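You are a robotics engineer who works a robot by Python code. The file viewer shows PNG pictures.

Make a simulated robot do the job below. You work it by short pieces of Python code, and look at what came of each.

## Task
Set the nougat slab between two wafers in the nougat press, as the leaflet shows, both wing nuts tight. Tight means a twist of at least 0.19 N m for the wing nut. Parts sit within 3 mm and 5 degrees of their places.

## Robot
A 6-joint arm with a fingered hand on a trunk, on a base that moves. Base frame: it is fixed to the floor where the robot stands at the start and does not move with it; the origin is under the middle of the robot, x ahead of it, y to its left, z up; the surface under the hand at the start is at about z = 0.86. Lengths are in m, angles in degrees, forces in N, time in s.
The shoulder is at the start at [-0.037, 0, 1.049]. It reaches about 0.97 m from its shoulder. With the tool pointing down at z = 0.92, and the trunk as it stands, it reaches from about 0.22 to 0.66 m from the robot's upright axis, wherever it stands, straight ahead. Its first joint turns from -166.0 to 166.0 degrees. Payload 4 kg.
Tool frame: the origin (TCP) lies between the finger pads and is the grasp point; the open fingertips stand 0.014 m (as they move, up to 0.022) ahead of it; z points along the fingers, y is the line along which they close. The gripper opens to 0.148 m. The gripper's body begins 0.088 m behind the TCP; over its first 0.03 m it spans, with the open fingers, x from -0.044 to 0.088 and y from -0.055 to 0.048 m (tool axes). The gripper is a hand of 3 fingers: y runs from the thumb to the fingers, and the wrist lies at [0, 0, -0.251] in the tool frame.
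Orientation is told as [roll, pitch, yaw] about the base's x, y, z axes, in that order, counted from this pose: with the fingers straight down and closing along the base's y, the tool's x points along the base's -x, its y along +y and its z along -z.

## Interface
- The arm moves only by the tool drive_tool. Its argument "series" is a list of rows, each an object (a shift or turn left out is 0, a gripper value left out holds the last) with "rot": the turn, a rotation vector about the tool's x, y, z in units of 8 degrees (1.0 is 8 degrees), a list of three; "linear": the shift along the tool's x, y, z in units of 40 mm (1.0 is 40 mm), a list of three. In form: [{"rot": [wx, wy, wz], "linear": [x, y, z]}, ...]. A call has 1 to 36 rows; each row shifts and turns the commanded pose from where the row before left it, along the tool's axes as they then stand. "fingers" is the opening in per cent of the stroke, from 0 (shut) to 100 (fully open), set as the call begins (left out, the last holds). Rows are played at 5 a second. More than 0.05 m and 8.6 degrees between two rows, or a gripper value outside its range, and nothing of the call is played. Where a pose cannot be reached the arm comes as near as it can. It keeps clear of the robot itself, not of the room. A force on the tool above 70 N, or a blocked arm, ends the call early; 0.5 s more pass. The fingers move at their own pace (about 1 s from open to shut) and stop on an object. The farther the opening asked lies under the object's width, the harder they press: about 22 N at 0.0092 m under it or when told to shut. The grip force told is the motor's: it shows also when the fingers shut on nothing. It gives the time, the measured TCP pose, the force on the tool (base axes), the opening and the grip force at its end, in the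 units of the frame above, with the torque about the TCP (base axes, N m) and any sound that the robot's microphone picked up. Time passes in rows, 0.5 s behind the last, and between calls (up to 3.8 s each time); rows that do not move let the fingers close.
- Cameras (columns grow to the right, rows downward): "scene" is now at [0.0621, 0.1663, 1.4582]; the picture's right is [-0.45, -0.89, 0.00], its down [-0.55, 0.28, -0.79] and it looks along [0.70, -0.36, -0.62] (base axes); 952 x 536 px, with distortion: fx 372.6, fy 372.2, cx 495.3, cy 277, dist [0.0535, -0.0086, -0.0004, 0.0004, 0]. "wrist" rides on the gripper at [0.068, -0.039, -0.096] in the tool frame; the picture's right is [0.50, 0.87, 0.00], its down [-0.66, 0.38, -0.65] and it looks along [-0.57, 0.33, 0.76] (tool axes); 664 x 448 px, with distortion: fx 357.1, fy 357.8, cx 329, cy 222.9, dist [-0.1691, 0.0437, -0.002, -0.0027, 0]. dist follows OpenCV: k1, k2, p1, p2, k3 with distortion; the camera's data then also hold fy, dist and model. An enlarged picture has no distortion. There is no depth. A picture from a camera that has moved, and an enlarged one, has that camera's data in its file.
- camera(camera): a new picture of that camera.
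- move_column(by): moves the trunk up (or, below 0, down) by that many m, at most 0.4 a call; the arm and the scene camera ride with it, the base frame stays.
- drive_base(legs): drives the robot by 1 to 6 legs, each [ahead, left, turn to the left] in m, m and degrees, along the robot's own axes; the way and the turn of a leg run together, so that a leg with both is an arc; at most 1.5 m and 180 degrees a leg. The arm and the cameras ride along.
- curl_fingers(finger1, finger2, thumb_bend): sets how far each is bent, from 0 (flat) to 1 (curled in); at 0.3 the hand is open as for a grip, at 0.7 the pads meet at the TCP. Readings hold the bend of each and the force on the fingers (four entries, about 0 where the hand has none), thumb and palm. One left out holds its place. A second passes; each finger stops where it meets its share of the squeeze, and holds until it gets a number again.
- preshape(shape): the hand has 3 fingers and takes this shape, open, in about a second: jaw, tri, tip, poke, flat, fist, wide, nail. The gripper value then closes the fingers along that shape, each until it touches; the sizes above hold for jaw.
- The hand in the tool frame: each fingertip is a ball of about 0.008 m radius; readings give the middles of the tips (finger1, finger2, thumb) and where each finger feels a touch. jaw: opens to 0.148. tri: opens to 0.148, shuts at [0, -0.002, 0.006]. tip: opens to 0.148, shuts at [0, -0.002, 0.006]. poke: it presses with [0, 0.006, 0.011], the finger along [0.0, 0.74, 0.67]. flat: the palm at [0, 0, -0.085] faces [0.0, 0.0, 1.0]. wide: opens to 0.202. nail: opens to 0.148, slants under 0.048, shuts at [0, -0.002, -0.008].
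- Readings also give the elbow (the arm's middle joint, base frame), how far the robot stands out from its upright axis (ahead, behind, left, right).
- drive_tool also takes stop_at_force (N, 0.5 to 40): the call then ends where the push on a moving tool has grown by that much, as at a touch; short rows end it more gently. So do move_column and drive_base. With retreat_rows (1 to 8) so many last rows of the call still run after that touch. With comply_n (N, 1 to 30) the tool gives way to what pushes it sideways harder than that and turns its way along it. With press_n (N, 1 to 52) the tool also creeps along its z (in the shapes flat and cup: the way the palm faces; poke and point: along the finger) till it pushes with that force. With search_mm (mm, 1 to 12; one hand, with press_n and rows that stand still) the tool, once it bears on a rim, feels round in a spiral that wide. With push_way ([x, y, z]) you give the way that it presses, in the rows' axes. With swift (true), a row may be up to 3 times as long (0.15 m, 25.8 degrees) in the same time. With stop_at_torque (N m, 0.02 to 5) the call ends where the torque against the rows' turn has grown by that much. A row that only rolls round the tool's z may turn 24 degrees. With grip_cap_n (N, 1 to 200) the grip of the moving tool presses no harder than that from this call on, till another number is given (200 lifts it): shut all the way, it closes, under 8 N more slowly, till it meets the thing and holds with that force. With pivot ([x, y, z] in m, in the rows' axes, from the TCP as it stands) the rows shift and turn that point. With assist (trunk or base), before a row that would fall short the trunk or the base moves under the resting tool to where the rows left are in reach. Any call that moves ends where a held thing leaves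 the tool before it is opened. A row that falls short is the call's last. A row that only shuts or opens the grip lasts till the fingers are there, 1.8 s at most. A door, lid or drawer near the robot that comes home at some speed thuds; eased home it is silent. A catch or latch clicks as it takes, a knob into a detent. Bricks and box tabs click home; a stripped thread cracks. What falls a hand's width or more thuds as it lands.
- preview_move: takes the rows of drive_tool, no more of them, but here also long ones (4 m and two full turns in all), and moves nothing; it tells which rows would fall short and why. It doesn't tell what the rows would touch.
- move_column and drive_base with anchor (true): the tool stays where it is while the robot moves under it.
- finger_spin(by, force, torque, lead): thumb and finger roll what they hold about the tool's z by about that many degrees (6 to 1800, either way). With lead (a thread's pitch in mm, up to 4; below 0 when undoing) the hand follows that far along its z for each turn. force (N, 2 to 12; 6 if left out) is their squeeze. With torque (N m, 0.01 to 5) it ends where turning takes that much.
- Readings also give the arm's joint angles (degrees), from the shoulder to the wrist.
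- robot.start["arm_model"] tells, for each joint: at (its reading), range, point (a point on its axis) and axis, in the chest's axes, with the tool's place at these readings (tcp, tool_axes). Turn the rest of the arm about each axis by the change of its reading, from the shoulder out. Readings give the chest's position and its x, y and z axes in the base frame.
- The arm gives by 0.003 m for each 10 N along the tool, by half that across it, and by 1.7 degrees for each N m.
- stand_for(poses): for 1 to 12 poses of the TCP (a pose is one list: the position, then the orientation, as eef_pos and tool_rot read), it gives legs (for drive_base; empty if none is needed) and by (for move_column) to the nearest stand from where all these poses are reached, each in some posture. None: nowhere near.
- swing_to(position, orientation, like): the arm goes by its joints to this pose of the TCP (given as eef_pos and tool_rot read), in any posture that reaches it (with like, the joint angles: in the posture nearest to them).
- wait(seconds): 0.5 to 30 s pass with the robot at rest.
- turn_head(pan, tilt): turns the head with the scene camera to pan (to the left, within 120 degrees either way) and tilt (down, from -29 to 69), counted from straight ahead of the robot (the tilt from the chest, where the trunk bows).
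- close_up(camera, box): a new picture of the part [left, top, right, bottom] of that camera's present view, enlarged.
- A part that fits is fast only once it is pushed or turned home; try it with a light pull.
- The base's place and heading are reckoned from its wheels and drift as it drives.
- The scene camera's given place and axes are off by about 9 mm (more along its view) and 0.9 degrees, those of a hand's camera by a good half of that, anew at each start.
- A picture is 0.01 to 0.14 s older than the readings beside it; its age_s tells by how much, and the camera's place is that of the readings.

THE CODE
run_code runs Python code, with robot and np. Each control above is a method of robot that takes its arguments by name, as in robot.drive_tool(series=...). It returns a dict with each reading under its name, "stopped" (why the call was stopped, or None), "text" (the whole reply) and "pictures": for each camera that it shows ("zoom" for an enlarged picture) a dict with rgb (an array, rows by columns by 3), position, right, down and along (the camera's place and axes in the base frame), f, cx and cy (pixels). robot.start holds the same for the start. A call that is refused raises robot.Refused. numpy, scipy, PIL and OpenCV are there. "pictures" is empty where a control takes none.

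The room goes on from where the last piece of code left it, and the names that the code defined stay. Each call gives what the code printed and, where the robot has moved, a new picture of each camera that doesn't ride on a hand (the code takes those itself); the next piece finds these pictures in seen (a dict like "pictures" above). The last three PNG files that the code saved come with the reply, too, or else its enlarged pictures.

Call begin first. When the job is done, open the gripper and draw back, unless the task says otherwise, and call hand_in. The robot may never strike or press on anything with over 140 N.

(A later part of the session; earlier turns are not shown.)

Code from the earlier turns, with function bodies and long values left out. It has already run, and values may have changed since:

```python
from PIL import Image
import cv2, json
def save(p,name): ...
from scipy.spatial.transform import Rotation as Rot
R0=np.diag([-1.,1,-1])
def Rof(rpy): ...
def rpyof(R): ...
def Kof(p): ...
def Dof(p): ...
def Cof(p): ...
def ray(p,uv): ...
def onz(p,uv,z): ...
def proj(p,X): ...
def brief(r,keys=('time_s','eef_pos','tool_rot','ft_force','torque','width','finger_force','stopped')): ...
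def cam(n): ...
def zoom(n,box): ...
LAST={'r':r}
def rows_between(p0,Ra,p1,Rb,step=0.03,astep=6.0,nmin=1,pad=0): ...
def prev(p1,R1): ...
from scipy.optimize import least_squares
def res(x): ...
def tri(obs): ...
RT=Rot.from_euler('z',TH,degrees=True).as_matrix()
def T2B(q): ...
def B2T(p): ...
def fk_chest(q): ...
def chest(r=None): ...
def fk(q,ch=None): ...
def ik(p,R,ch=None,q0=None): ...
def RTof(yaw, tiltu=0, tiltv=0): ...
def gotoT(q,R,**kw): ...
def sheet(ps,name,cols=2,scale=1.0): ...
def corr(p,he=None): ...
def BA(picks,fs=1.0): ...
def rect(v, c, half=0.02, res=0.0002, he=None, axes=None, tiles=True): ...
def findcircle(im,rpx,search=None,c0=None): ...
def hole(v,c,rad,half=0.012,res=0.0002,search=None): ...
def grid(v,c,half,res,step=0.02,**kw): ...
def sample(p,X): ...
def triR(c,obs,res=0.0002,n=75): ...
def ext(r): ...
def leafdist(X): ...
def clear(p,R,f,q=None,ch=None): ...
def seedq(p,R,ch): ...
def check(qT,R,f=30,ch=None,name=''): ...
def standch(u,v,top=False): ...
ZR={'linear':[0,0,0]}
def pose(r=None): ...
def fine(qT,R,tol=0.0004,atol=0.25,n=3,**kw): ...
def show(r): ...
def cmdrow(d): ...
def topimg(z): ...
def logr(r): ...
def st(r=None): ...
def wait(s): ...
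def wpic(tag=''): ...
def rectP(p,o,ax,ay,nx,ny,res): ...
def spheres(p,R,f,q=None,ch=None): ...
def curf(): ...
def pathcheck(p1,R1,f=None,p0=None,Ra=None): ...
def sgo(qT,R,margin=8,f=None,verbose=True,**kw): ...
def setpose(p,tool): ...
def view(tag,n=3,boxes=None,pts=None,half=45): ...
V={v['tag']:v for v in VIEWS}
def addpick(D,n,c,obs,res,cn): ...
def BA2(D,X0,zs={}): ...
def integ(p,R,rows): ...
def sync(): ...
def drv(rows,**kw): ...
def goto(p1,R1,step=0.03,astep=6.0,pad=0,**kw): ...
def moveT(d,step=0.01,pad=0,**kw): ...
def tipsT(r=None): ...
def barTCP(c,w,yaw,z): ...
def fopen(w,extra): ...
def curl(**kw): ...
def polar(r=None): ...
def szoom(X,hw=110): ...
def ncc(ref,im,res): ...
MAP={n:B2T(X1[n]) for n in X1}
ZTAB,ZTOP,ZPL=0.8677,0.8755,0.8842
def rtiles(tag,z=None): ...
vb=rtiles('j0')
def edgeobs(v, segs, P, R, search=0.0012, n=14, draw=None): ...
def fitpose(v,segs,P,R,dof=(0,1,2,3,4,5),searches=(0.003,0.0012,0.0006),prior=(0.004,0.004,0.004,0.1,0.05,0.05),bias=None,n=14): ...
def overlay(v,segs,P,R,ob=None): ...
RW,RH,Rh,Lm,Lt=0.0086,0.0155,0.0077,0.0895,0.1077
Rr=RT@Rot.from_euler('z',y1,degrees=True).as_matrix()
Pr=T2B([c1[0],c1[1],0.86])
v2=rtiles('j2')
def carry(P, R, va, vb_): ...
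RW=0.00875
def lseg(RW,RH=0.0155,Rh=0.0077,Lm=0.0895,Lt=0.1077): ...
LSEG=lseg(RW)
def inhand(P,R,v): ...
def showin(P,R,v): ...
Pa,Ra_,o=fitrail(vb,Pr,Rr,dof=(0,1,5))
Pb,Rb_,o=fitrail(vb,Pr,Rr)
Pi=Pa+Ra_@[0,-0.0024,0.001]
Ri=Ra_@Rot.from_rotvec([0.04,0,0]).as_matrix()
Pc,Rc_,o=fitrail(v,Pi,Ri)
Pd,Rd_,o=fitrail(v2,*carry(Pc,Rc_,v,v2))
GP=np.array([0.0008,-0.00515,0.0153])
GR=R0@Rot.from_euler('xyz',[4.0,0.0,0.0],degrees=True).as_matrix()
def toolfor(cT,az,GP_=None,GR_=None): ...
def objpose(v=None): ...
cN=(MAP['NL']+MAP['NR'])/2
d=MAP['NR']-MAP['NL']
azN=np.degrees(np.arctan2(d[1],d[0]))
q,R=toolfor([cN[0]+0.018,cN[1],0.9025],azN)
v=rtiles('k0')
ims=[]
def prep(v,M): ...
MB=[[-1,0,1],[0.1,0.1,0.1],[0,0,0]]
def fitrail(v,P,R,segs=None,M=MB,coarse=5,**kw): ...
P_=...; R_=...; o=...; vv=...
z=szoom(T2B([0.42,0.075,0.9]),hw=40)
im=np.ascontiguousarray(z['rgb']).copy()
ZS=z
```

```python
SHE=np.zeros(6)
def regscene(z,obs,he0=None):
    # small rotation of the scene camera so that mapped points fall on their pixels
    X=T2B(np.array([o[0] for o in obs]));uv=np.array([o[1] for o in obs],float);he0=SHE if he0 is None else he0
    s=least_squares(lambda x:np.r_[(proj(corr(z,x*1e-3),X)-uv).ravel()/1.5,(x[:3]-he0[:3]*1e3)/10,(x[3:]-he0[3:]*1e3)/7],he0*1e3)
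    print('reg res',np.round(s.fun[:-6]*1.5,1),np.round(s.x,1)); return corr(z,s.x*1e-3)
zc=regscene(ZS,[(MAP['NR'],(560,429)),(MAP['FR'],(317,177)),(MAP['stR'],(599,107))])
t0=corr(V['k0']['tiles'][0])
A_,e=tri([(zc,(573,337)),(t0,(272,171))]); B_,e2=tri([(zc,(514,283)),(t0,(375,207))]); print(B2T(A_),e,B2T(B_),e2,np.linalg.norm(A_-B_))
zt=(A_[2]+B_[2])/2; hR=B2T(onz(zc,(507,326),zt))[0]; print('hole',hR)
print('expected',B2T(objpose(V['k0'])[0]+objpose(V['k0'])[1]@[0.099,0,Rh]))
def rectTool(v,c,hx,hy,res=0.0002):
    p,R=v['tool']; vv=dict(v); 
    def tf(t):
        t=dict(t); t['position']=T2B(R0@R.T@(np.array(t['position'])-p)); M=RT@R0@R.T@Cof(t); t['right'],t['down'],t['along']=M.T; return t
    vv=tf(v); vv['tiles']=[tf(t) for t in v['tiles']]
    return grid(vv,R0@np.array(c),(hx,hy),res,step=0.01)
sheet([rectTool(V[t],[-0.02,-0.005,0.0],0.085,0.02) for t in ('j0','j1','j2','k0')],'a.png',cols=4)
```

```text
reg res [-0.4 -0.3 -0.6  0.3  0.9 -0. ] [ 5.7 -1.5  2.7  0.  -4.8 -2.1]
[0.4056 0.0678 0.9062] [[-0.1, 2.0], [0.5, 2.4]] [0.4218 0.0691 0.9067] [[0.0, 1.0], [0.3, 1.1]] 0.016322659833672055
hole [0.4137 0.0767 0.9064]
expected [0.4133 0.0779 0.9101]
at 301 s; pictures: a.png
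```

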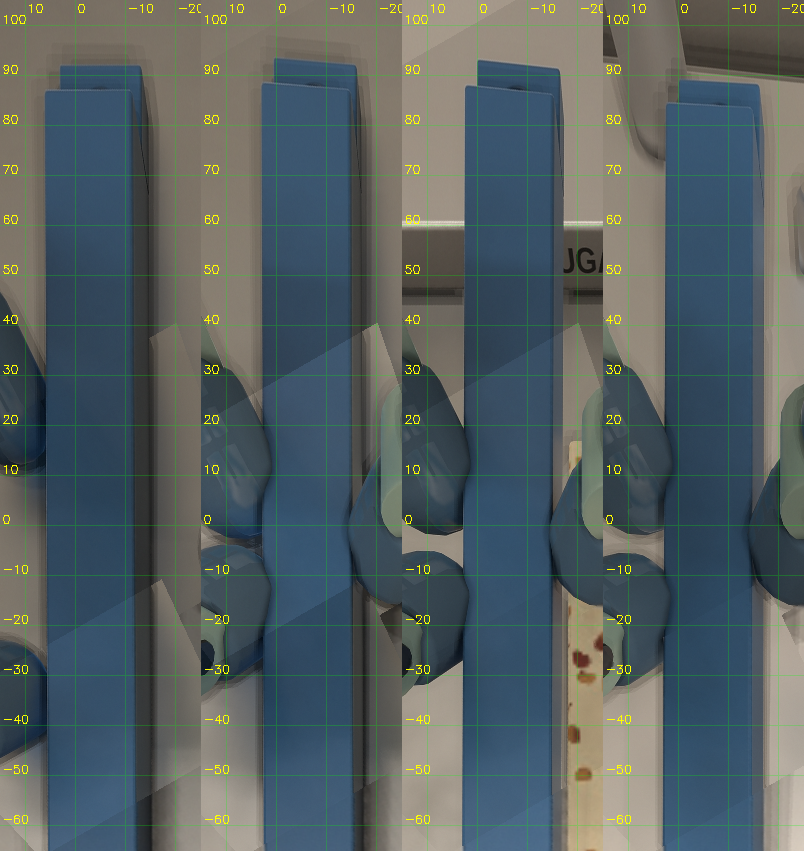

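```python
def fitpose(v,segs,P,R,dof=(0,1,2,3,4,5),searches=(0.003,0.0012,0.0006),prior=(0.004,0.004,0.004,0.1,0.05,0.05),bias=None,n=14,pts=()):
    P0,R0_=P.copy(),R.copy();x=np.zeros(6);dof=list(dof)
    def T(xx): return P0+R0_@xx[:3],R0_@Rot.from_rotvec(xx[3:]).as_matrix()
    for se in searches:
        ob=edgeobs(v,segs,*T(x),se,n)
        groups={}
        for k,o in enumerate(ob): groups.setdefault(o['ti'],[]).append(k)
        OX=np.array([o['x'] for o in ob]);OU=np.array([o['uv'] for o in ob]);ON=np.array([o['n']*o['mm'] for o in ob])
        def f(y):
            xx=np.zeros(6);xx[dof]=y;Pp,Rr=T(xx);e=np.zeros(len(ob));ex=[]
            for ti,ks in groups.items(): e[ks]=((proj(ob[ks[0]]['t'],Pp+OX[ks]@Rr.T)-OU[ks])*ON[ks]).sum(1)
            e=0.1*np.sign(e)*np.sqrt(np.log1p((e/0.1)**2))
            for cm,xo,uv in pts:
                X=Pp+Rr@np.array(xo); ex+=list((proj(cm,X)[0]-uv)*((X-cm['position'])@cm['along'])/cm['f']*1000)
            return np.r_[e,ex,(xx/np.array(prior))[dof]*0.05]
        s=least_squares(f,x[dof],x_scale=1e-3);x[dof]=s.x
    res=s.fun[:len(ob)];si=np.array([o['si'] for o in ob])
    return T(x)+(dict(x=x,ob=ob,res=res,ex=np.round(s.fun[len(ob):len(ob)+2*len(pts)],2),per=[(int((si==k).sum()),round(float(np.median(res[si==k])),2)) if (si==k).any() else None for k in range(len(segs))]),)
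v=V['k0']; p,R=v['tool']; Pi=p+R@[0.0005,-0.0051,0.0162]; Ri=R@R0@Rot.from_euler('xyz',[2.7,1.5,0],degrees=True).as_matrix()
prep(v,MB); P_,R_,o=fitpose(v,LSEG,Pi,Ri,searches=(0.0007,0.0005,0.0004),pts=[(zc,[0.099,0,Rh],np.array([507,326]))]); print(showin(P_,R_,v),o['per'],o['ex'])
print('holes',B2T(P_+R_@[0.099,0,0]),B2T(P_+R_@[-0.099,0,0]))
sheet(overlay(v,LSEG,P_,R_,o['ob'])[:2],'b.png')
```

```text
in tool [-0.2  -4.96 16.55] rot [2.64 1.55 0.3 ] [(14, 0.1), (14, 0.01), (14, -0.11), (10, 0.02), (14, -0.01), (14, -0.07), (12, -0.01), (14, 0.11), (14, 0.04)] [-0.22  0.06]
holes [0.4138 0.077  0.8984] [0.412  0.2749 0.9043]
at 301 s; pictures: b.png
```

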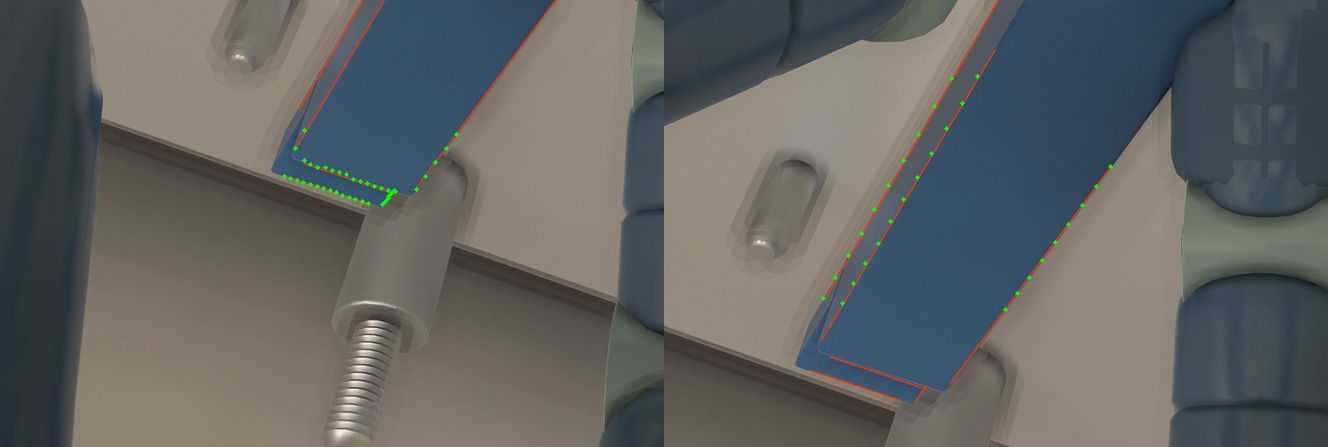

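```python
GP,GR=inhand(P_,R_,V['k0'])
moveT([0,0,0.004])
q,R=toolfor([cN[0],cN[1],0.9015],azN); sgo(q,R,step=0.005,astep=1); print(polar())
def patch(z,uv,h=22): return np.ascontiguousarray(z['rgb'][int(uv[1])-h:int(uv[1])+h+1,int(uv[0])-h:int(uv[0])+h+1])
TEMPL={n:patch(ZS,uv) for n,uv in dict(NR=(560,429),FR=(317,177),stR=(599,107)).items()}
def findt(z,n,guess,S=70):
    x0,y0=int(max(0,guess[0]-S)),int(max(0,guess[1]-S)); m=cv2.matchTemplate(np.ascontiguousarray(z['rgb'][y0:y0+2*S,x0:x0+2*S]),TEMPL[n],cv2.TM_CCOEFF_NORMED); _,mx,_,(x,y)=cv2.minMaxLoc(m); return (x0+x+22,y0+y+22),mx
SHE=np.array([5.7,-1.5,2.7,0,-4.8,-2.1])*1e-3
def scenehole(cT,names=('FR','stR','NR'),rad=0.0036,aim=[0.42,0.075,0.9]):
    z=szoom(T2B(aim),hw=40); obs=[]
    for n in names:
        uv,mx=findt(z,n,proj(corr(z,SHE),T2B(MAP[n]))[0]); print(n,uv,round(mx,2))
        if mx>0.8: obs.append((MAP[n],uv))
    zc=regscene(z,obs); zc['tiles']=[]
    im=rect(zc,cT,0.012,0.0002,he=np.zeros(6)); (cx,cy,rr),sc_=findcircle(im,rad/0.0002,search=25); X=np.array(cT)+[-(cy-60)*0.0002,-(cx-60)*0.0002,0]
    print('scene hole',X,round(rr*0.2,2),round(sc_,1)); return zc,proj(zc,T2B(X))[0]
v=rtiles('k1'); Pp,Rp=objpose(v)
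zc,uv=scenehole(B2T(Pp+Rp@[0.099,0,Rh]),names=('FR','stR'))
prep(v,MB); P_,R_,o=fitpose(v,LSEG,Pp,Rp,searches=(0.001,0.0006,0.0004),pts=[(zc,[0.099,0,Rh],uv)]); print(showin(P_,R_,v),o['per'],o['ex'])
print('holes-pins',np.round((B2T(P_+R_@[0.099,0,0])-MAP['NR'])*1000,1),np.round((B2T(P_+R_@[-0.099,0,0])-MAP['NL'])*1000,1))
sheet(overlay(v,LSEG,P_,R_,o['ob'])[:2],'b.png'); save(zc,'a.png')
```

```text
T [398.8 176.9 917.4] rpy [ -3.   -1.7 -89.6] F [-0.3 -0.2 -1.5] w 0.0231 ff 2.4  ('right', (83, 'held'))
r [16.6 16.8 19.7] lat [ 2.2 -1.7  0.1] z [4.2 5.  5.8] bend [0.66, 0.66, 0.64] f [1.7 1.6 3.3]
FR (290, 220) 0.56
stR (599, 107) 1.0
reg res [0. 0.] [ 5.6 -1.4  2.7  0.  -4.8 -2.1]
scene hole [0.3936 0.0781 0.9091] 3.52 4.3
in tool [ 0.75 -4.92 16.9 ] rot [2.96 1.71 0.15] [(14, 0.08), (14, -0.0), (14, -0.08), (10, 0.03), (14, 0.0), (14, -0.06), (11, -0.01), (12, 0.06), (14, 0.01)] [-0.15  0.35]
holes-pins [-0.7  0.1  2.9] [-0.1  0.2  3.2]
at 304 s; pictures: scene, b.png, a.png
```

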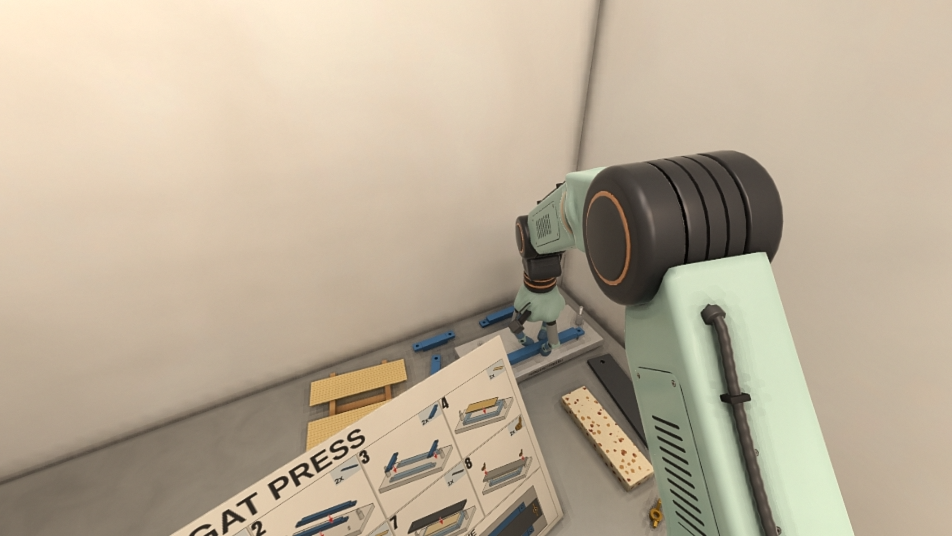

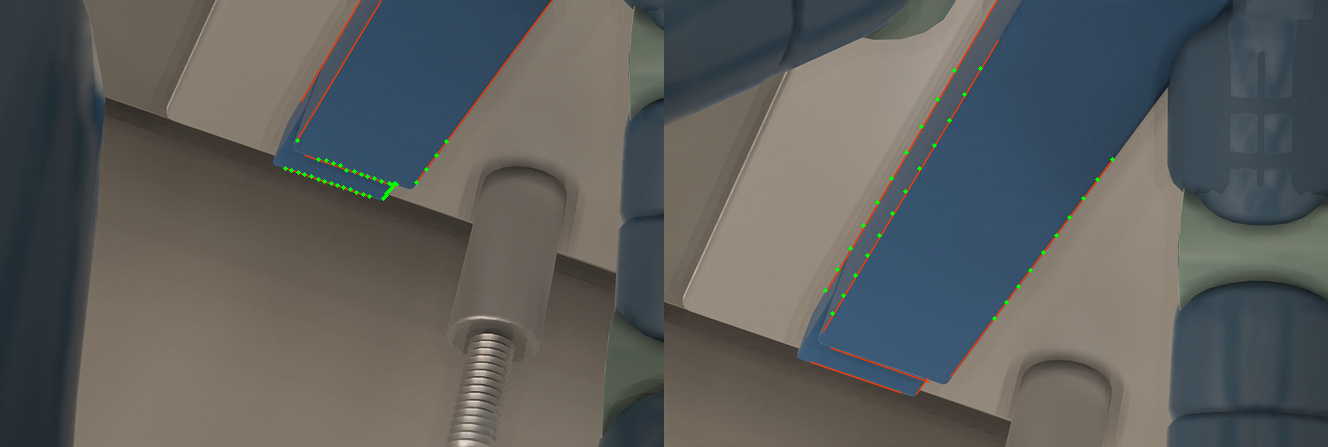

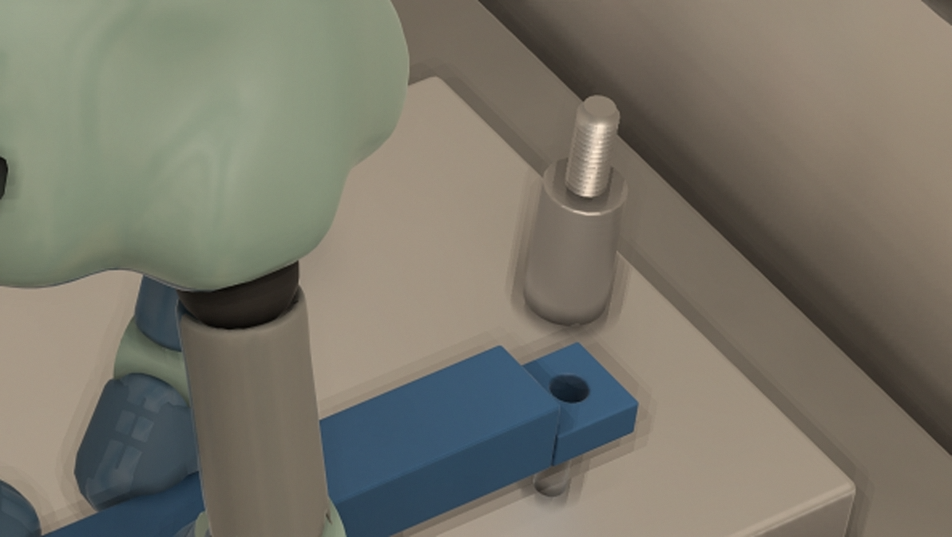

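```python
GP,GR=inhand(P_,R_,v)
r=moveT([0.0004,0,-0.002],step=0.001)
r=moveT([0,0,-0.007],step=0.0007,stop_at_force=2); print(pose(),polar())
def railcheck(tag,pins,names=('stR',)):
    v=rtiles(tag); Pp,Rp=objpose(v)
    zc,uv=scenehole(B2T(Pp+Rp@[0.099,0,Rh]),names=names)
    prep(v,MB); P_,R_,o=fitpose(v,LSEG,Pp,Rp,searches=(0.0015,0.0006,0.0004),pts=[(zc,[0.099,0,Rh],uv)]); print(showin(P_,R_,v),o['per'],o['ex'])
    print('holes-pins',np.round((B2T(P_+R_@[0.099,0,0])-MAP[pins[0]])*1000,1),np.round((B2T(P_+R_@[-0.099,0,0])-MAP[pins[1]])*1000,1))
    sheet([overlay(v,LSEG,P_,R_,o['ob'])[0],zc['rgb']],'a.png',scale=0.7); return P_,R_,v
P_,R_,v=railcheck('k2',('NR','NL'))
```

```text
T [399.1 176.8 908.2] rpy [ -3.   -1.6 -89.7] F [-0.1 -0.5 -0.6] w 0.0215 ff 0.7  r [17.6 18.6 20.2] lat [ 2.7 -2.1 -0.7] z [4.2 5.3 6.4] bend [0.65, 0.65, 0.64] f [1.  1.2 2.1]
stR (599, 107) 1.0
reg res [0. 0.] [ 5.7 -1.4  2.7  0.1 -4.8 -2.1]
scene hole [0.3941 0.0781 0.899 ] 3.55 4.0
in tool [ 0.46 -5.01 17.63] rot [1.14 1.54 0.35] [(14, 0.05), (14, -0.01), (14, 0.02), (10, 0.02), None, (13, 0.01), (11, -0.03), (1, -0.07), (13, -0.06)] [ 0.03 -0.01]
holes-pins [-0.2 -0.2 -6.9] [-0.2 -0.2 -6.9]
at 307 s; pictures: scene, a.png
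```

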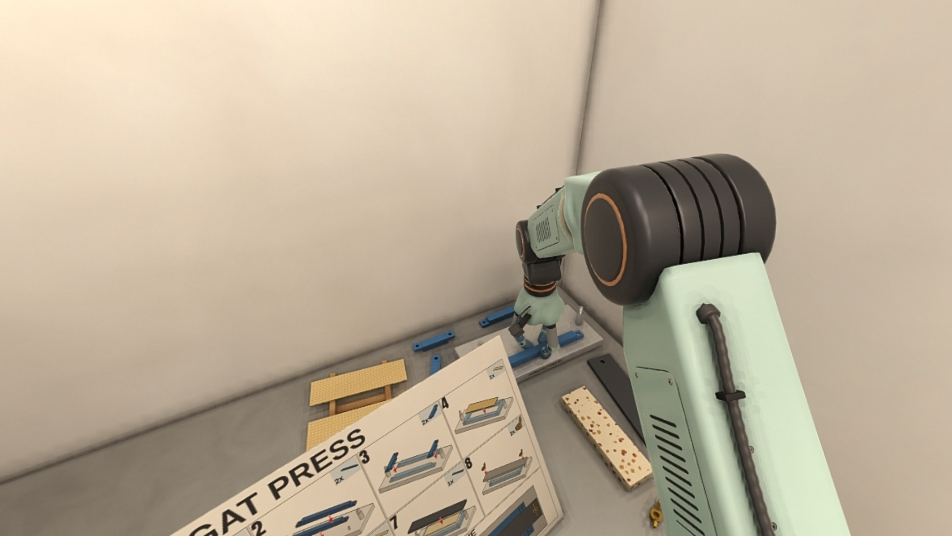

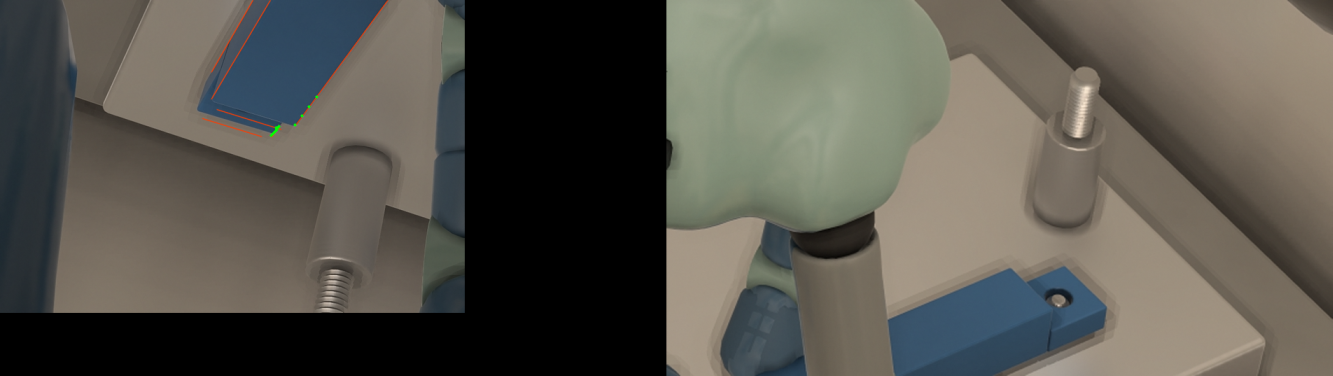

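```python
r=moveT([0,0,-0.0085],step=0.0008,stop_at_force=2); print(pose(),polar(),tipsT()[:,2])
r=drv([ZR]*4,fingers=30); print(pose(),polar()); HELD=[]
moveT([0,0,0.04],step=0.008)
sgo([0.39,0.2,0.98],RTof(-30),f=100); v=view('k3',pts=[MAP['NL'],MAP['NR']],half=50); sheet([v]+v['tiles'],'a.png',cols=3,scale=0.8)
```

```text
STOPPED stopped in row 11: the force on the tool changed by as much as was ask
T [397.9 176.4 900.8] rpy [ -3.   -1.7 -89.6] F [-0.2  0.   1.1] w 0.0226 ff 3.4 stopped in row 11: the force on the tool changed by as much as was asked; the commanded pose now lies on the row's line, as far along as the tool got r [16.5 17.  20.3] lat [ 3.  -1.2 -0.3] z [4.6 4.3 6.3] bend [0.66, 0.66, 0.64] f [2.  1.9 3.8] [0.8952 0.8964 0.8956]
T [398.8 176.2 901.3] rpy [ -2.9  -1.7 -89.6] F [ 1.  -0.7  0.4] w 0.0438 ff 0.1  r [29.8 30.  30. ] lat [-0.4 -0.9  0. ] z [5.8 6.2 5.8] bend [0.58, 0.58, 0.58] f [0.  0.  0.1]
T [391.6 200.8 979.7] rpy [  0.2  -0.1 -29.8] F [-0.6  0.  -0.7] w 0.1479 ff 0.1  ('leaf', (90, 'cam'))
at 316 s; pictures: scene, a.png
```

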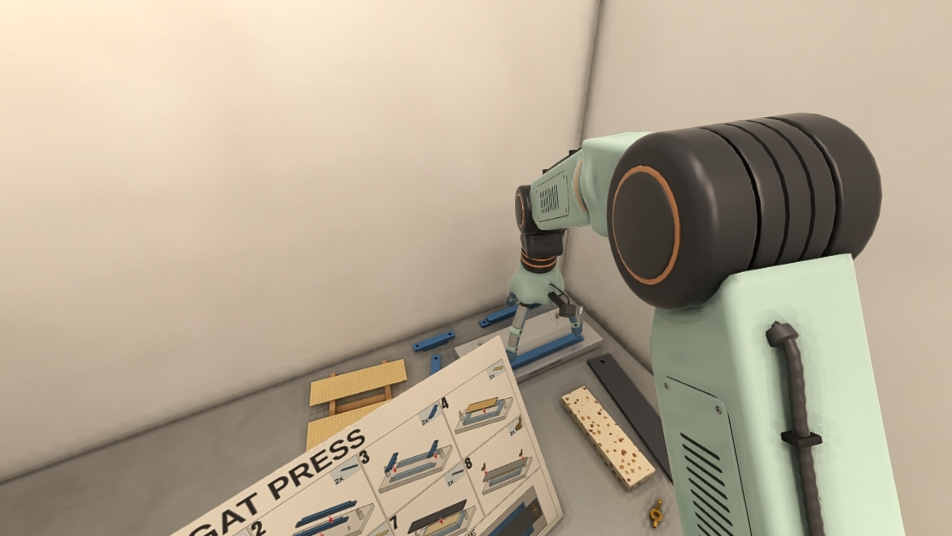

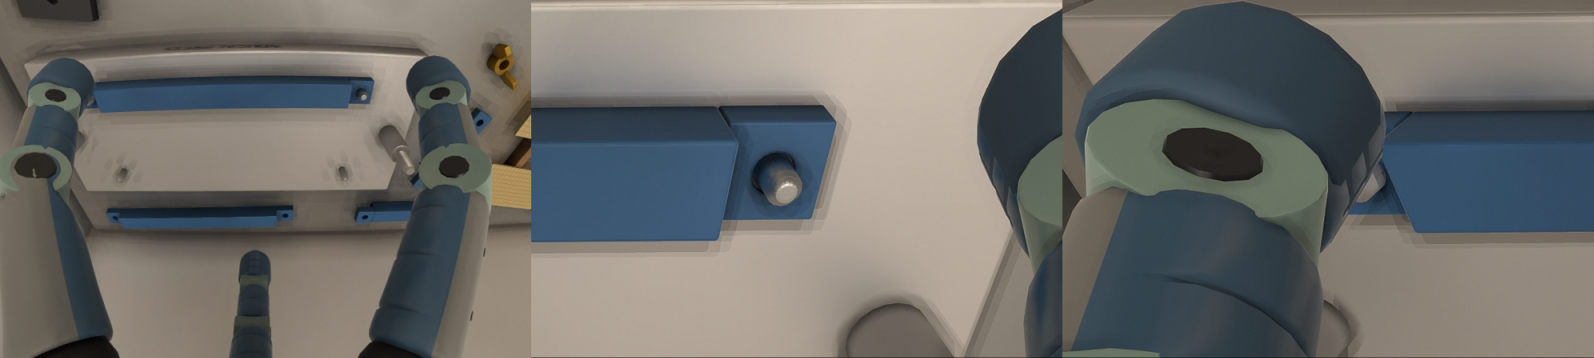

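```python
c2=(MAP['r2L']+MAP['r2R'])/2; d=MAP['r2R']-MAP['r2L']; az2=np.degrees(np.arctan2(d[1],d[0])); print(c2,az2)
R13=RTof(az2,13)
def tcp_for_mid(midT,R,rr=0.0222):  # put the midpoint between thumb and finger line at midT
    return np.array(midT)-RT.T@R@np.array([0,-rr/4,0.006])
q=tcp_for_mid([c2[0],c2[1],0.8745],R13); print(q); check(q,R13,27)
sgo([0.45,0.15,0.98],RTof(az2),f=27)
sgo(q+[-0.03,0,0.05],R13); sgo(q+[0,0,0.04],R13,step=0.003,stop_at_force=2.5,margin=4)
print(tipsT()); print(LAST['r']['stands out'],ext(LAST['r']))
v=view('l0',n=1); sheet([v,szoom(st()[0]+[0,0,0.03],hw=80)],'a.png')
```

```text
[0.5513 0.1319 0.8678] -88.05778203136583
[0.5554 0.1321 0.8816]
 [0.555 0.132 0.882] q [ 18  47  62   9  50 -24] err 0.0 {'back': (8, 'f2'), 'right': (93, 'f2'), 'leaf': (96, 'elbow')}
T [450.3 149.6 980.1] rpy [ -0.1   0.  -88. ] F [-0.3  0.5  0.5] w 0.0400 ff 0.1  ('back', (92, 'wrist'))
T [526.1 132.  932.5] rpy [ 13.2  -0.6 -87.9] F [-0.4  1.2  0.3] w 0.0402 ff 0.0  ('back', (38, 'f2'))
T [554.5 132.4 922. ] rpy [ 13.2  -0.6 -88. ] F [-0.1  0.  -0.6] w 0.0402 ff 0.0  ('back', (8, 'f2'))
[[0.569  0.1566 0.9194]
 [0.57   0.1085 0.9204]
 [0.5279 0.132  0.9106]]
[0.681, 0.301, 0.363, 0.26] ahead 0.036 right 0.065 (tcp 0.645 -0.195)
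at 323 s; pictures: scene, a.png
```

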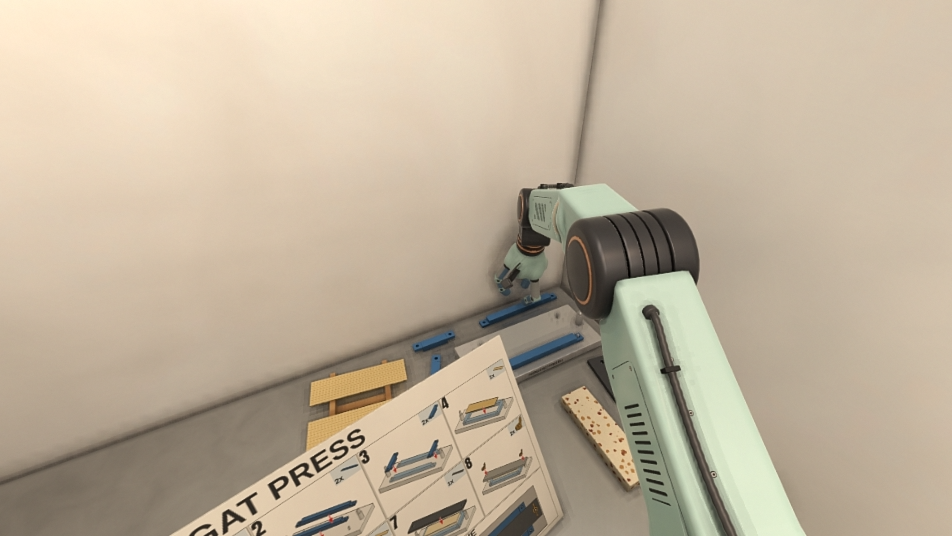

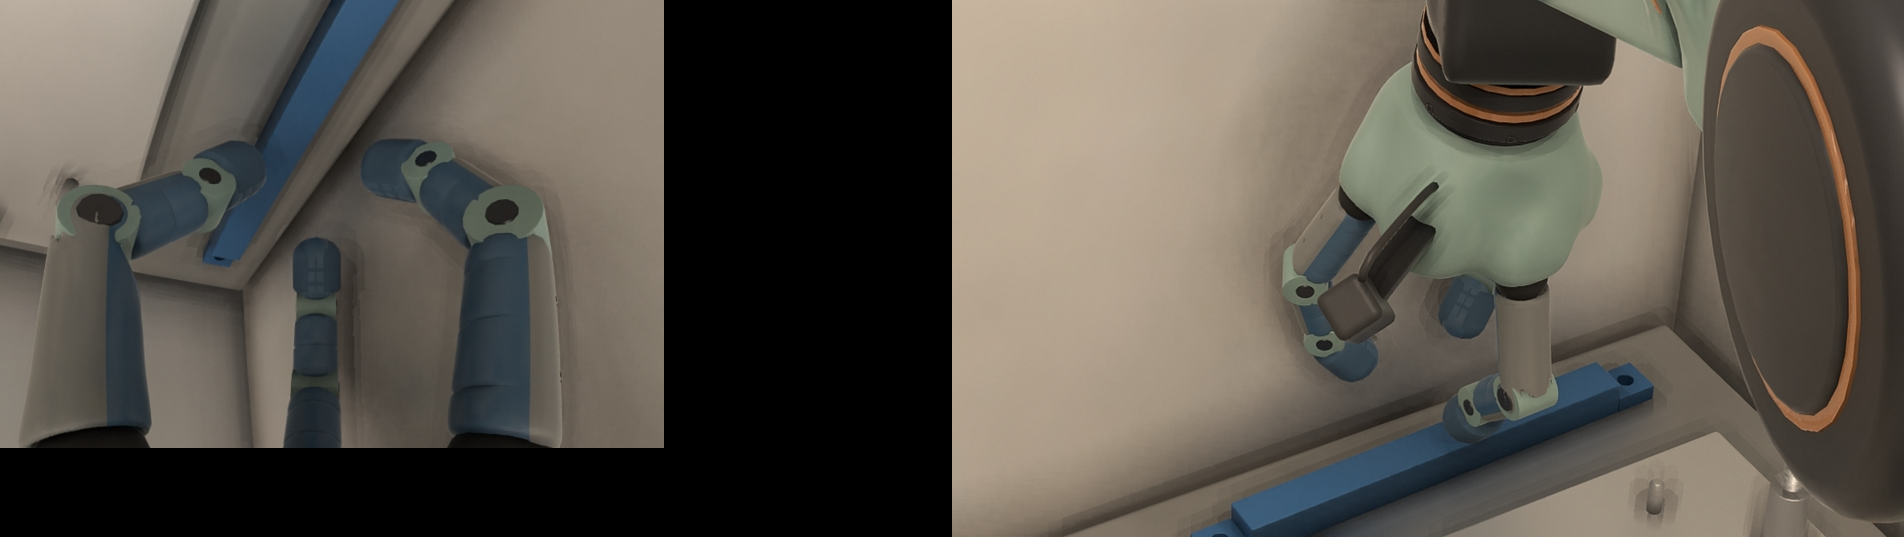

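```python
r=moveT([-0.0005,0,-0.030],step=0.004,stop_at_force=2.5); print(pose())
r=moveT([0,0,0.8690-tipsT()[2,2]],step=0.0015,stop_at_force=2.5); print(pose(),polar()); print(tipsT())
for f in (21,18.5):
    r=drv([ZR]*4,fingers=f,grip_cap_n=10); print(f,pose(),polar())
print(tipsT())
v=view('l1',n=1); sheet([v,szoom(st()[0]+[0,0,0.01],hw=60)],'a.png')
```

```text
T [554.9 133.  892.2] rpy [ 13.2  -0.6 -87.9] F [-0.   0.3 -0.3] w 0.0402 ff 0.0 
T [554.8 131.4 881.5] rpy [ 13.1  -0.5 -88. ] F [ 0.2 -0.3  0. ] w 0.0407 ff 0.2  r [27.7 28.1 28.5] lat [0.6 0.2 0.7] z [5.8 5.2 5. ] bend [0.59, 0.59, 0.59] f [0.1 0.1 0.6]
[[0.5693 0.1556 0.8789]
 [0.5704 0.1076 0.8798]
 [0.5282 0.1311 0.8701]]
21 T [555.4 131.3 882.1] rpy [ 13.2  -0.6 -88. ] F [ 0.  -0.4  0.7] w 0.0301 ff 0.6  r [20.4 18.9 21.6] lat [ 1.  -0.9 -0.1] z [5.  5.3 5. ] bend [0.64, 0.64, 0.61] f [0.4 0.4 0.6]
18.5 T [554.7 131.5 881.5] rpy [ 13.1  -0.5 -88. ] F [0.9 0.  1.1] w 0.0276 ff 0.9  r [19.  18.  21.6] lat [ 1.4 -1.3 -0.3] z [5.1 4.7 6. ] bend [0.65, 0.65, 0.62] f [0.7 0.8 1.3]
[[0.5657 0.1476 0.8788]
 [0.5661 0.1169 0.8793]
 [0.5351 0.1304 0.8707]]
at 330 s; pictures: scene, a.png
```

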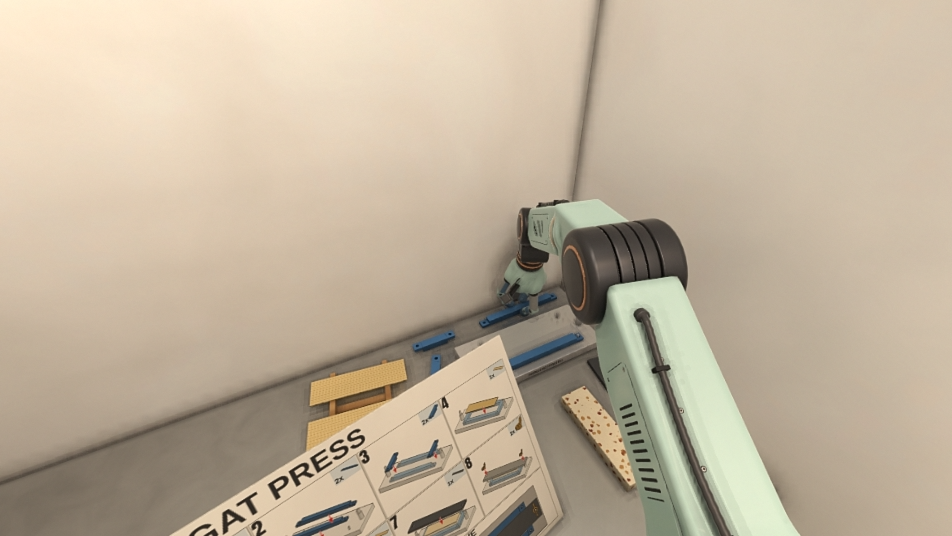

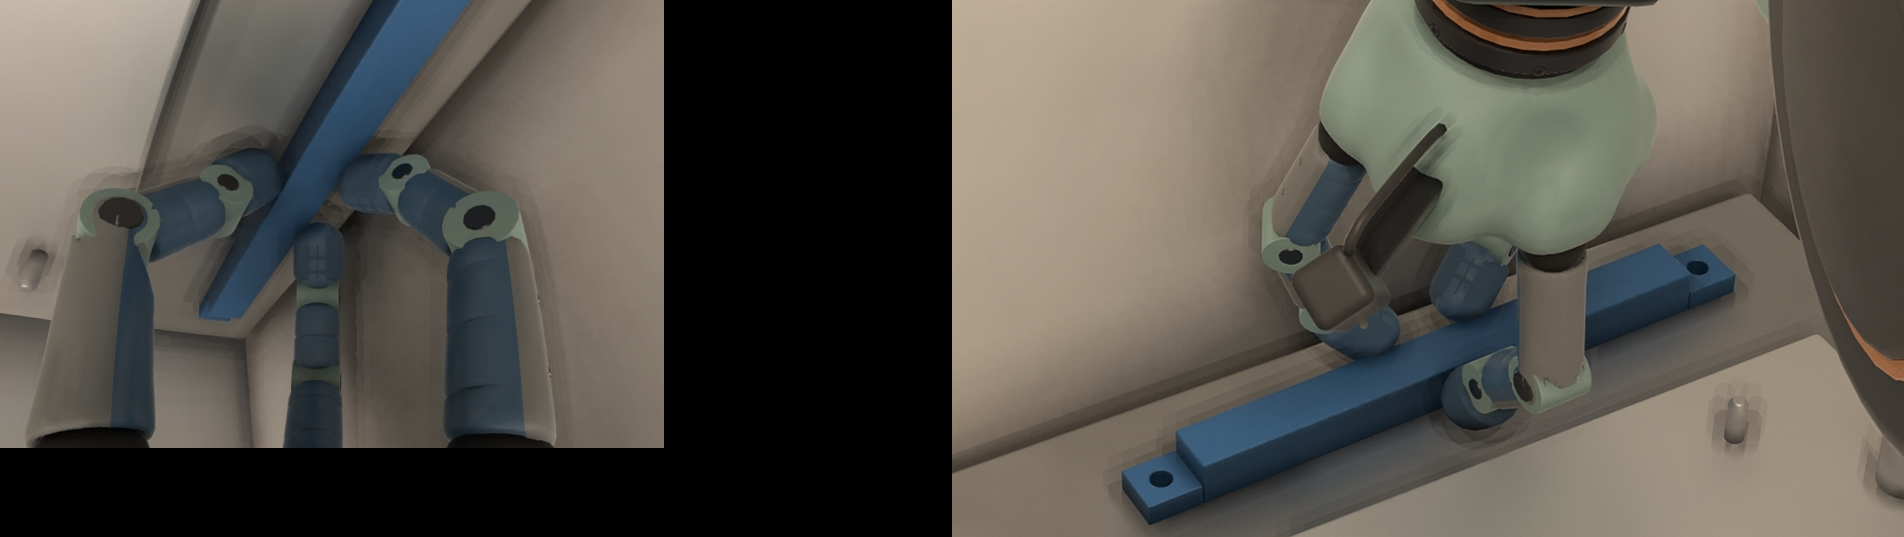

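```python
r=moveT([-0.011,0,0],step=0.001,stop_at_force=2.5); print(pose(),polar())
r=drv([ZR]*3,fingers=23.5); print(pose(),polar())
r=moveT([0.001,0,0.004],step=0.001,stop_at_force=2.5); r=moveT([0,0,0.035],step=0.005,stop_at_force=3); print(pose())
H={}
for tag,q,y in [('l2',[0.47,0.11,0.96],-30),('l3',[0.47,0.2,0.96],-30),('l4',[0.49,0.17,0.97],20)]:
    sgo(q,RTof(y),f=70); v=view(tag,pts=[[0.537,0.231,ZTAB],[0.544,0.033,ZTAB],MAP['FR'],MAP['FL']],half=50)
    for n,c in (('L',[0.537,0.231,ZTAB]),('R',[0.544,0.033,ZTAB])):
        X,rr,sc_,im=hole(v,c,0.0036); print(tag,n,X,round(rr*1000,1),round(sc_,1)); H[tag+n]=im
    for n in ('FR','FL'):
        im=rect(v,MAP[n],0.006,0.0001); cv2.drawMarker(im,(60,60),(255,0,0),0,6); H[tag+n]=im
sheet(list(H.values()),'a.png',cols=4,scale=1.5)
```

```text
T [544.1 132.6 881.3] rpy [ 13.2  -0.6 -87.9] F [0.3 0.5 0.5] w 0.0263 ff 1.1  r [21.5 20.7 20.7] lat [ 0.2 -1.1  1. ] z [6.4 5.2 5.9] bend [0.63, 0.64, 0.63] f [0.7 0.8 1.2]
T [544.1 132.6 880.6] rpy [ 13.1  -0.5 -87.9] F [0.8 0.4 0.4] w 0.0351 ff 0.0  r [24.8 25.  24.8] lat [ 0.8 -1.1  0.1] z [5.9 6.6 5.5] bend [0.61, 0.61, 0.6] f [0.1 0.1 0.6]
T [545.  132.1 919.6] rpy [ 13.1  -0.6 -87.9] F [-0.4  0.6 -0.4] w 0.0356 ff 0.2 
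T [470.  109.7 960.1] rpy [ -0.1   0.  -30.2] F [-0.2  0.2  0.8] w 0.1020 ff 0.1  ('back', (11, 'f2'))
l2 L [0.537  0.2313 0.8677] 3.6 5.2
l2 R [0.5433 0.0333 0.8677] 3.5 4.1
T [471.4 200.  962.5] rpy [ -0.1   0.  -30.3] F [ 0.1 -0.2  0.4] w 0.1020 ff 0.0  ('back', (42, 'f2'))
l3 L [0.5368 0.2318 0.8677] 3.6 4.7
l3 R [0.5546 0.0392 0.8677] 0.0 3.1
T [489.3 170.4 969.9] rpy [-0.1  0.1 19.9] F [0.  0.  0.3] w 0.1020 ff 0.0  ('back', (37, 'f2'))
l4 L [0.5362 0.2308 0.8677] 3.6 5.0
l4 R [0.5503 0.0369 0.8677] 3.5 2.8
at 344 s; pictures: scene, a.png
```

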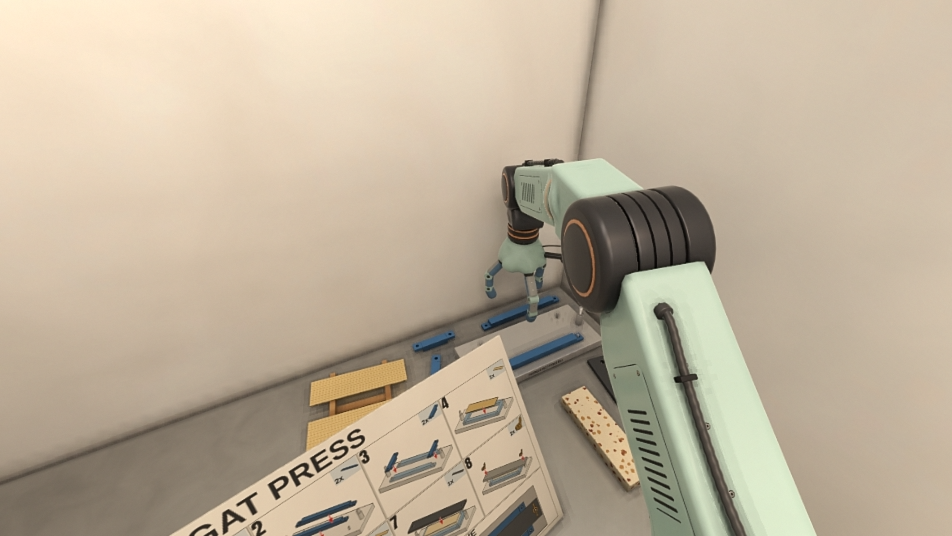

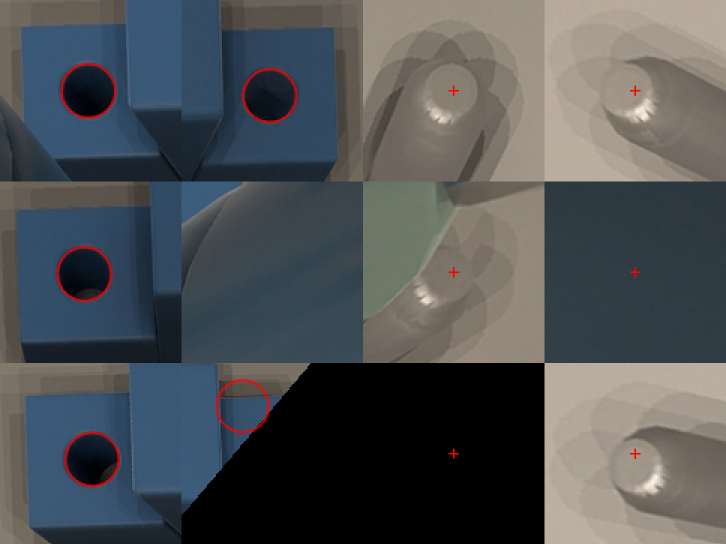

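```python
c2=np.array([0.5400,0.1320]); az2=-88.1; R45=RTof(az2,4.5)
q=tcp_for_mid([c2[0],c2[1],0.8712],R45); print(q); check(q,R45,25)
sgo([0.49,0.14,0.96],RTof(az2),f=25)
sgo(q+[-0.02,0,0.05],R45); sgo(q+[0,0,0.03],R45,step=0.003,stop_at_force=2.5,margin=4); print(ext(LAST['r']))
r=gotoT(q,R45,step=0.002,stop_at_force=2,pad=2); print(pose(),polar()); print(tipsT())
vb=rtiles('m0')
for f in (21,18.5):
    r=drv([ZR]*3,fingers=f,grip_cap_n=10); print(f,pose(),polar())
r=drv([ZR]*5,fingers=10,grip_cap_n=5.5); print(pose(),polar())
r=wait(1.5); print(pose(),polar())
v=rtiles('m1')
sheet([rectTool(V[t],[-0.02,-0.005,0.0],0.085,0.02) for t in ('m0','m1')],'a.png',cols=2)
```

```text
[0.5451 0.1322 0.8776]
 [0.545 0.132 0.878] q [ 17  52  52   5  63 -21] err 0.0 {'back': (8, 'palm'), 'right': (94, 'f2'), 'leaf': (71, 'elbow')}
T [489.5 140.  959.8] rpy [ -0.   -0.  -88.4] F [-0.4  0.2  0.4] w 0.0374 ff 0.0  ('back', (37, 'f2'))
T [526.  132.6 926.1] rpy [  4.5  -0.2 -88. ] F [ 1.  -0.2  0.3] w 0.0374 ff 0.0  ('back', (28, 'palm'))
T [544.7 132.8 906.8] rpy [  4.4  -0.2 -88. ] F [ 0.1 -0.5 -0.3] w 0.0374 ff 0.1  ('back', (8, 'palm'))
ahead 0.042 right 0.063 (tcp 0.636 -0.197)
T [544.1 132.7 876.6] rpy [  4.4  -0.2 -88. ] F [ 0.4  0.  -0.3] w 0.0374 ff 0.1  r [26.9 26.5 25.6] lat [ 0.3  0.3 -0.7] z [6.  6.  6.1] bend [0.6, 0.6, 0.6] f [0.  0.1 0.1]
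[[0.5574 0.1564 0.8716]
 [0.5583 0.1101 0.8717]
 [0.5191 0.1311 0.8686]]
21 T [545.  132.5 878.4] rpy [  4.5  -0.3 -88. ] F [1.2 0.2 0.7] w 0.0296 ff 0.2  r [21.3 21.2 22. ] lat [ 0.5 -0.7 -0.3] z [4.7 5.5 5.6] bend [0.63, 0.63, 0.62] f [0.4 0.5 0.6]
18.5 T [545.  132.5 878.4] rpy [  4.5  -0.2 -88.1] F [0.5 0.1 1. ] w 0.0266 ff 1.5  r [19.6 18.  21.8] lat [ 1.  -1.2  0.3] z [5.4 5.3 5.8] bend [0.65, 0.65, 0.62] f [1.4 1.3 2.2]
T [544.7 132.6 877.3] rpy [  4.5  -0.2 -88. ] F [-1.   0.1 -0.5] w 0.0266 ff 5.4  r [17.7 17.2 21.4] lat [-0.  -0.6  0.2] z [4.7 4.9 5.4] bend [0.65, 0.65, 0.62] f [2.4 2.7 5.2]
T [544.1 132.7 876.6] rpy [  4.4  -0.2 -88. ] F [-0.7 -0.2 -0.4] w 0.0256 ff 5.7  r [17.4 16.  19.7] lat [ 1.8 -2.2  0.1] z [4.6 5.  4.7] bend [0.66, 0.66, 0.62] f [2.4 2.4 4.8]
at 361 s; pictures: scene, a.png
```

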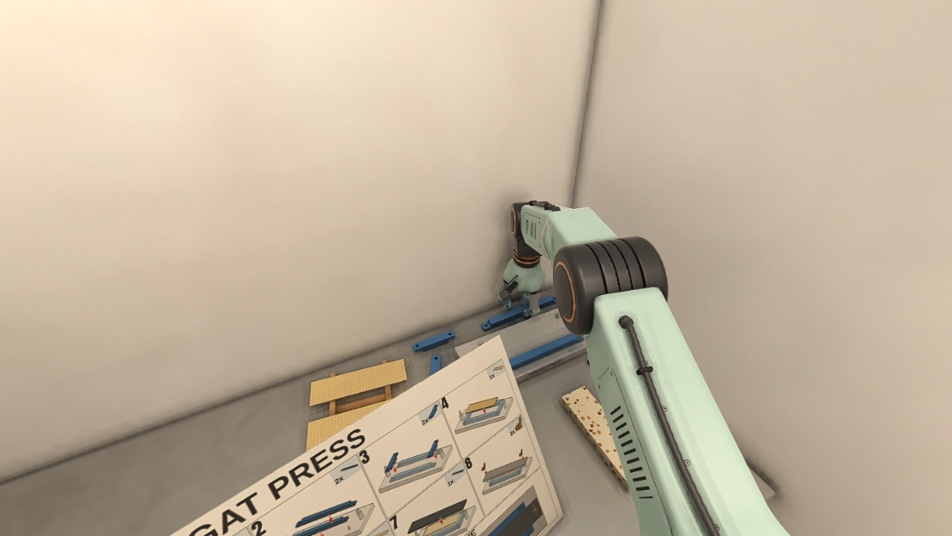

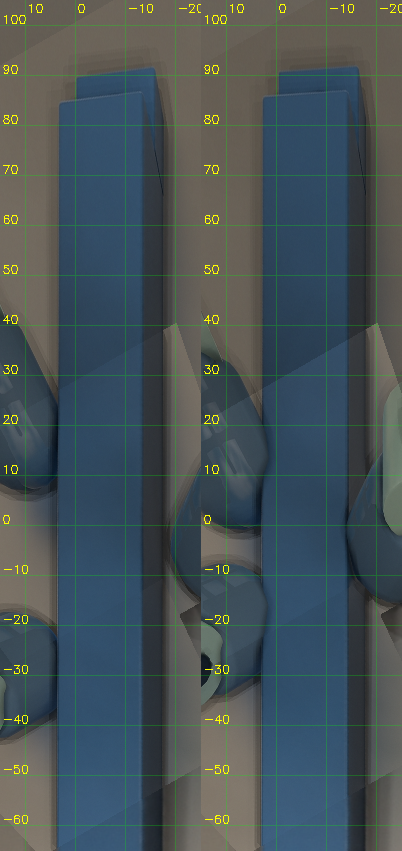

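```python
v=V['m1']; Pr=T2B([c2[0],c2[1],0.86]); Rr=RT@Rot.from_euler('z',az2,degrees=True).as_matrix()
P_,R_,o=fitrail(V['m0'],Pr,Rr,dof=(0,1,5)); print('m0',showin(P_,R_,V['m0']),o['per'],o['x'])
P_,R_,o=fitrail(v,P_+R_@[0,-0.0005,0.0002],R_@Rot.from_rotvec([0.03,0,0]).as_matrix(),prior=(0.0005,0.004,0.001,0.1,0.01,0.05)); print('m1',showin(P_,R_,v),o['per'])
GP,GR=inhand(P_,R_,v)
r=moveT([0,0,0.05],step=0.005,stop_at_force=3); print(pose(),polar())
HELD=[([x,-0.005,0.008],0.012) for x in np.linspace(-0.1,0.1,9)]
cF=(MAP['FL']+MAP['FR'])/2; d=MAP['FR']-MAP['FL']; azF=np.degrees(np.arctan2(d[1],d[0])); print(cF,azF)
q,R=toolfor([cF[0]+0.018,cF[1],0.912],azF); sgo(q,R,step=0.012,astep=1,margin=5)
q,R=toolfor([cF[0]+0.018,cF[1],0.904],azF); sgo(q,R,step=0.004); print(polar())
P_,R_,v=railcheck('m2',('FR','FL'),names=('stR','FR'))
im=rect(v,MAP['FR'],0.012,0.0001); cv2.drawMarker(im,(120,120),(255,0,0),0,10); Image.fromarray(im).save('b.png')
```

```text
m0 in tool [ 2.32 -5.84 16.22] rot [-4.36  0.18 -0.08] [(14, 0.02), (14, 0.0), (14, 0.06), (9, 0.07), (14, -0.04), (14, -0.08), (11, -0.11), (14, 0.07), (14, -0.03)] [-0.0001 -0.      0.      0.      0.     -0.0001]
m1 in tool [ 2.76 -6.22 15.64] rot [-1.93  0.13 -0.06] [(14, 0.02), (14, 0.02), (14, 0.02), (9, 0.01), (14, -0.03), (14, 0.01), (11, -0.05), (14, 0.03), (14, -0.07)]
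T [543.4 132.1 927.6] rpy [  4.5  -0.2 -88.1] F [ 0.3  0.1 -0.4] w 0.0256 ff 5.4  r [17.4 16.  19.7] lat [ 1.8 -2.2  0.1] z [4.6 5.  4.7] bend [0.66, 0.66, 0.62] f [2.3 2.4 4.8]
[0.4697 0.1777 0.8973] -89.47869816800163
T [493.3 174.9 928.3] rpy [  2.1   0.  -89.3] F [ 0.2 -0.  -0.7] w 0.0254 ff 5.3  ('back', (21, 'palm'))
T [492.9 173.8 920.2] rpy [  2.1   0.1 -89.4] F [ 0.  -0.3 -1.2] w 0.0254 ff 5.7  ('back', (55, 'palm'))
r [16.4 15.7 19.7] lat [ 2.  -2.   0.1] z [4.4 3.7 4.7] bend [0.66, 0.66, 0.62] f [2.4 2.4 4.7]
stR (585, 154) 0.74
FR (317, 177) 0.88
reg res [-0.  0.] [ 5.6 -1.6  2.7 -0.1 -4.7 -2.1]
scene hole [0.4876 0.0759 0.9116] 3.53 4.5
in tool [ 0.55 -6.   15.81] rot [-0.99  0.73  0.19] [(14, 0.09), (14, 0.0), (14, -0.07), (10, 0.03), (14, -0.01), (14, -0.04), (11, -0.02), (13, 0.05), (14, 0.02)] [-0.16  0.04]
holes-pins [18.3 -3.1  5.3] [17.2 -3.6  8.4]
at 366 s; pictures: scene, a.png, b.png
```

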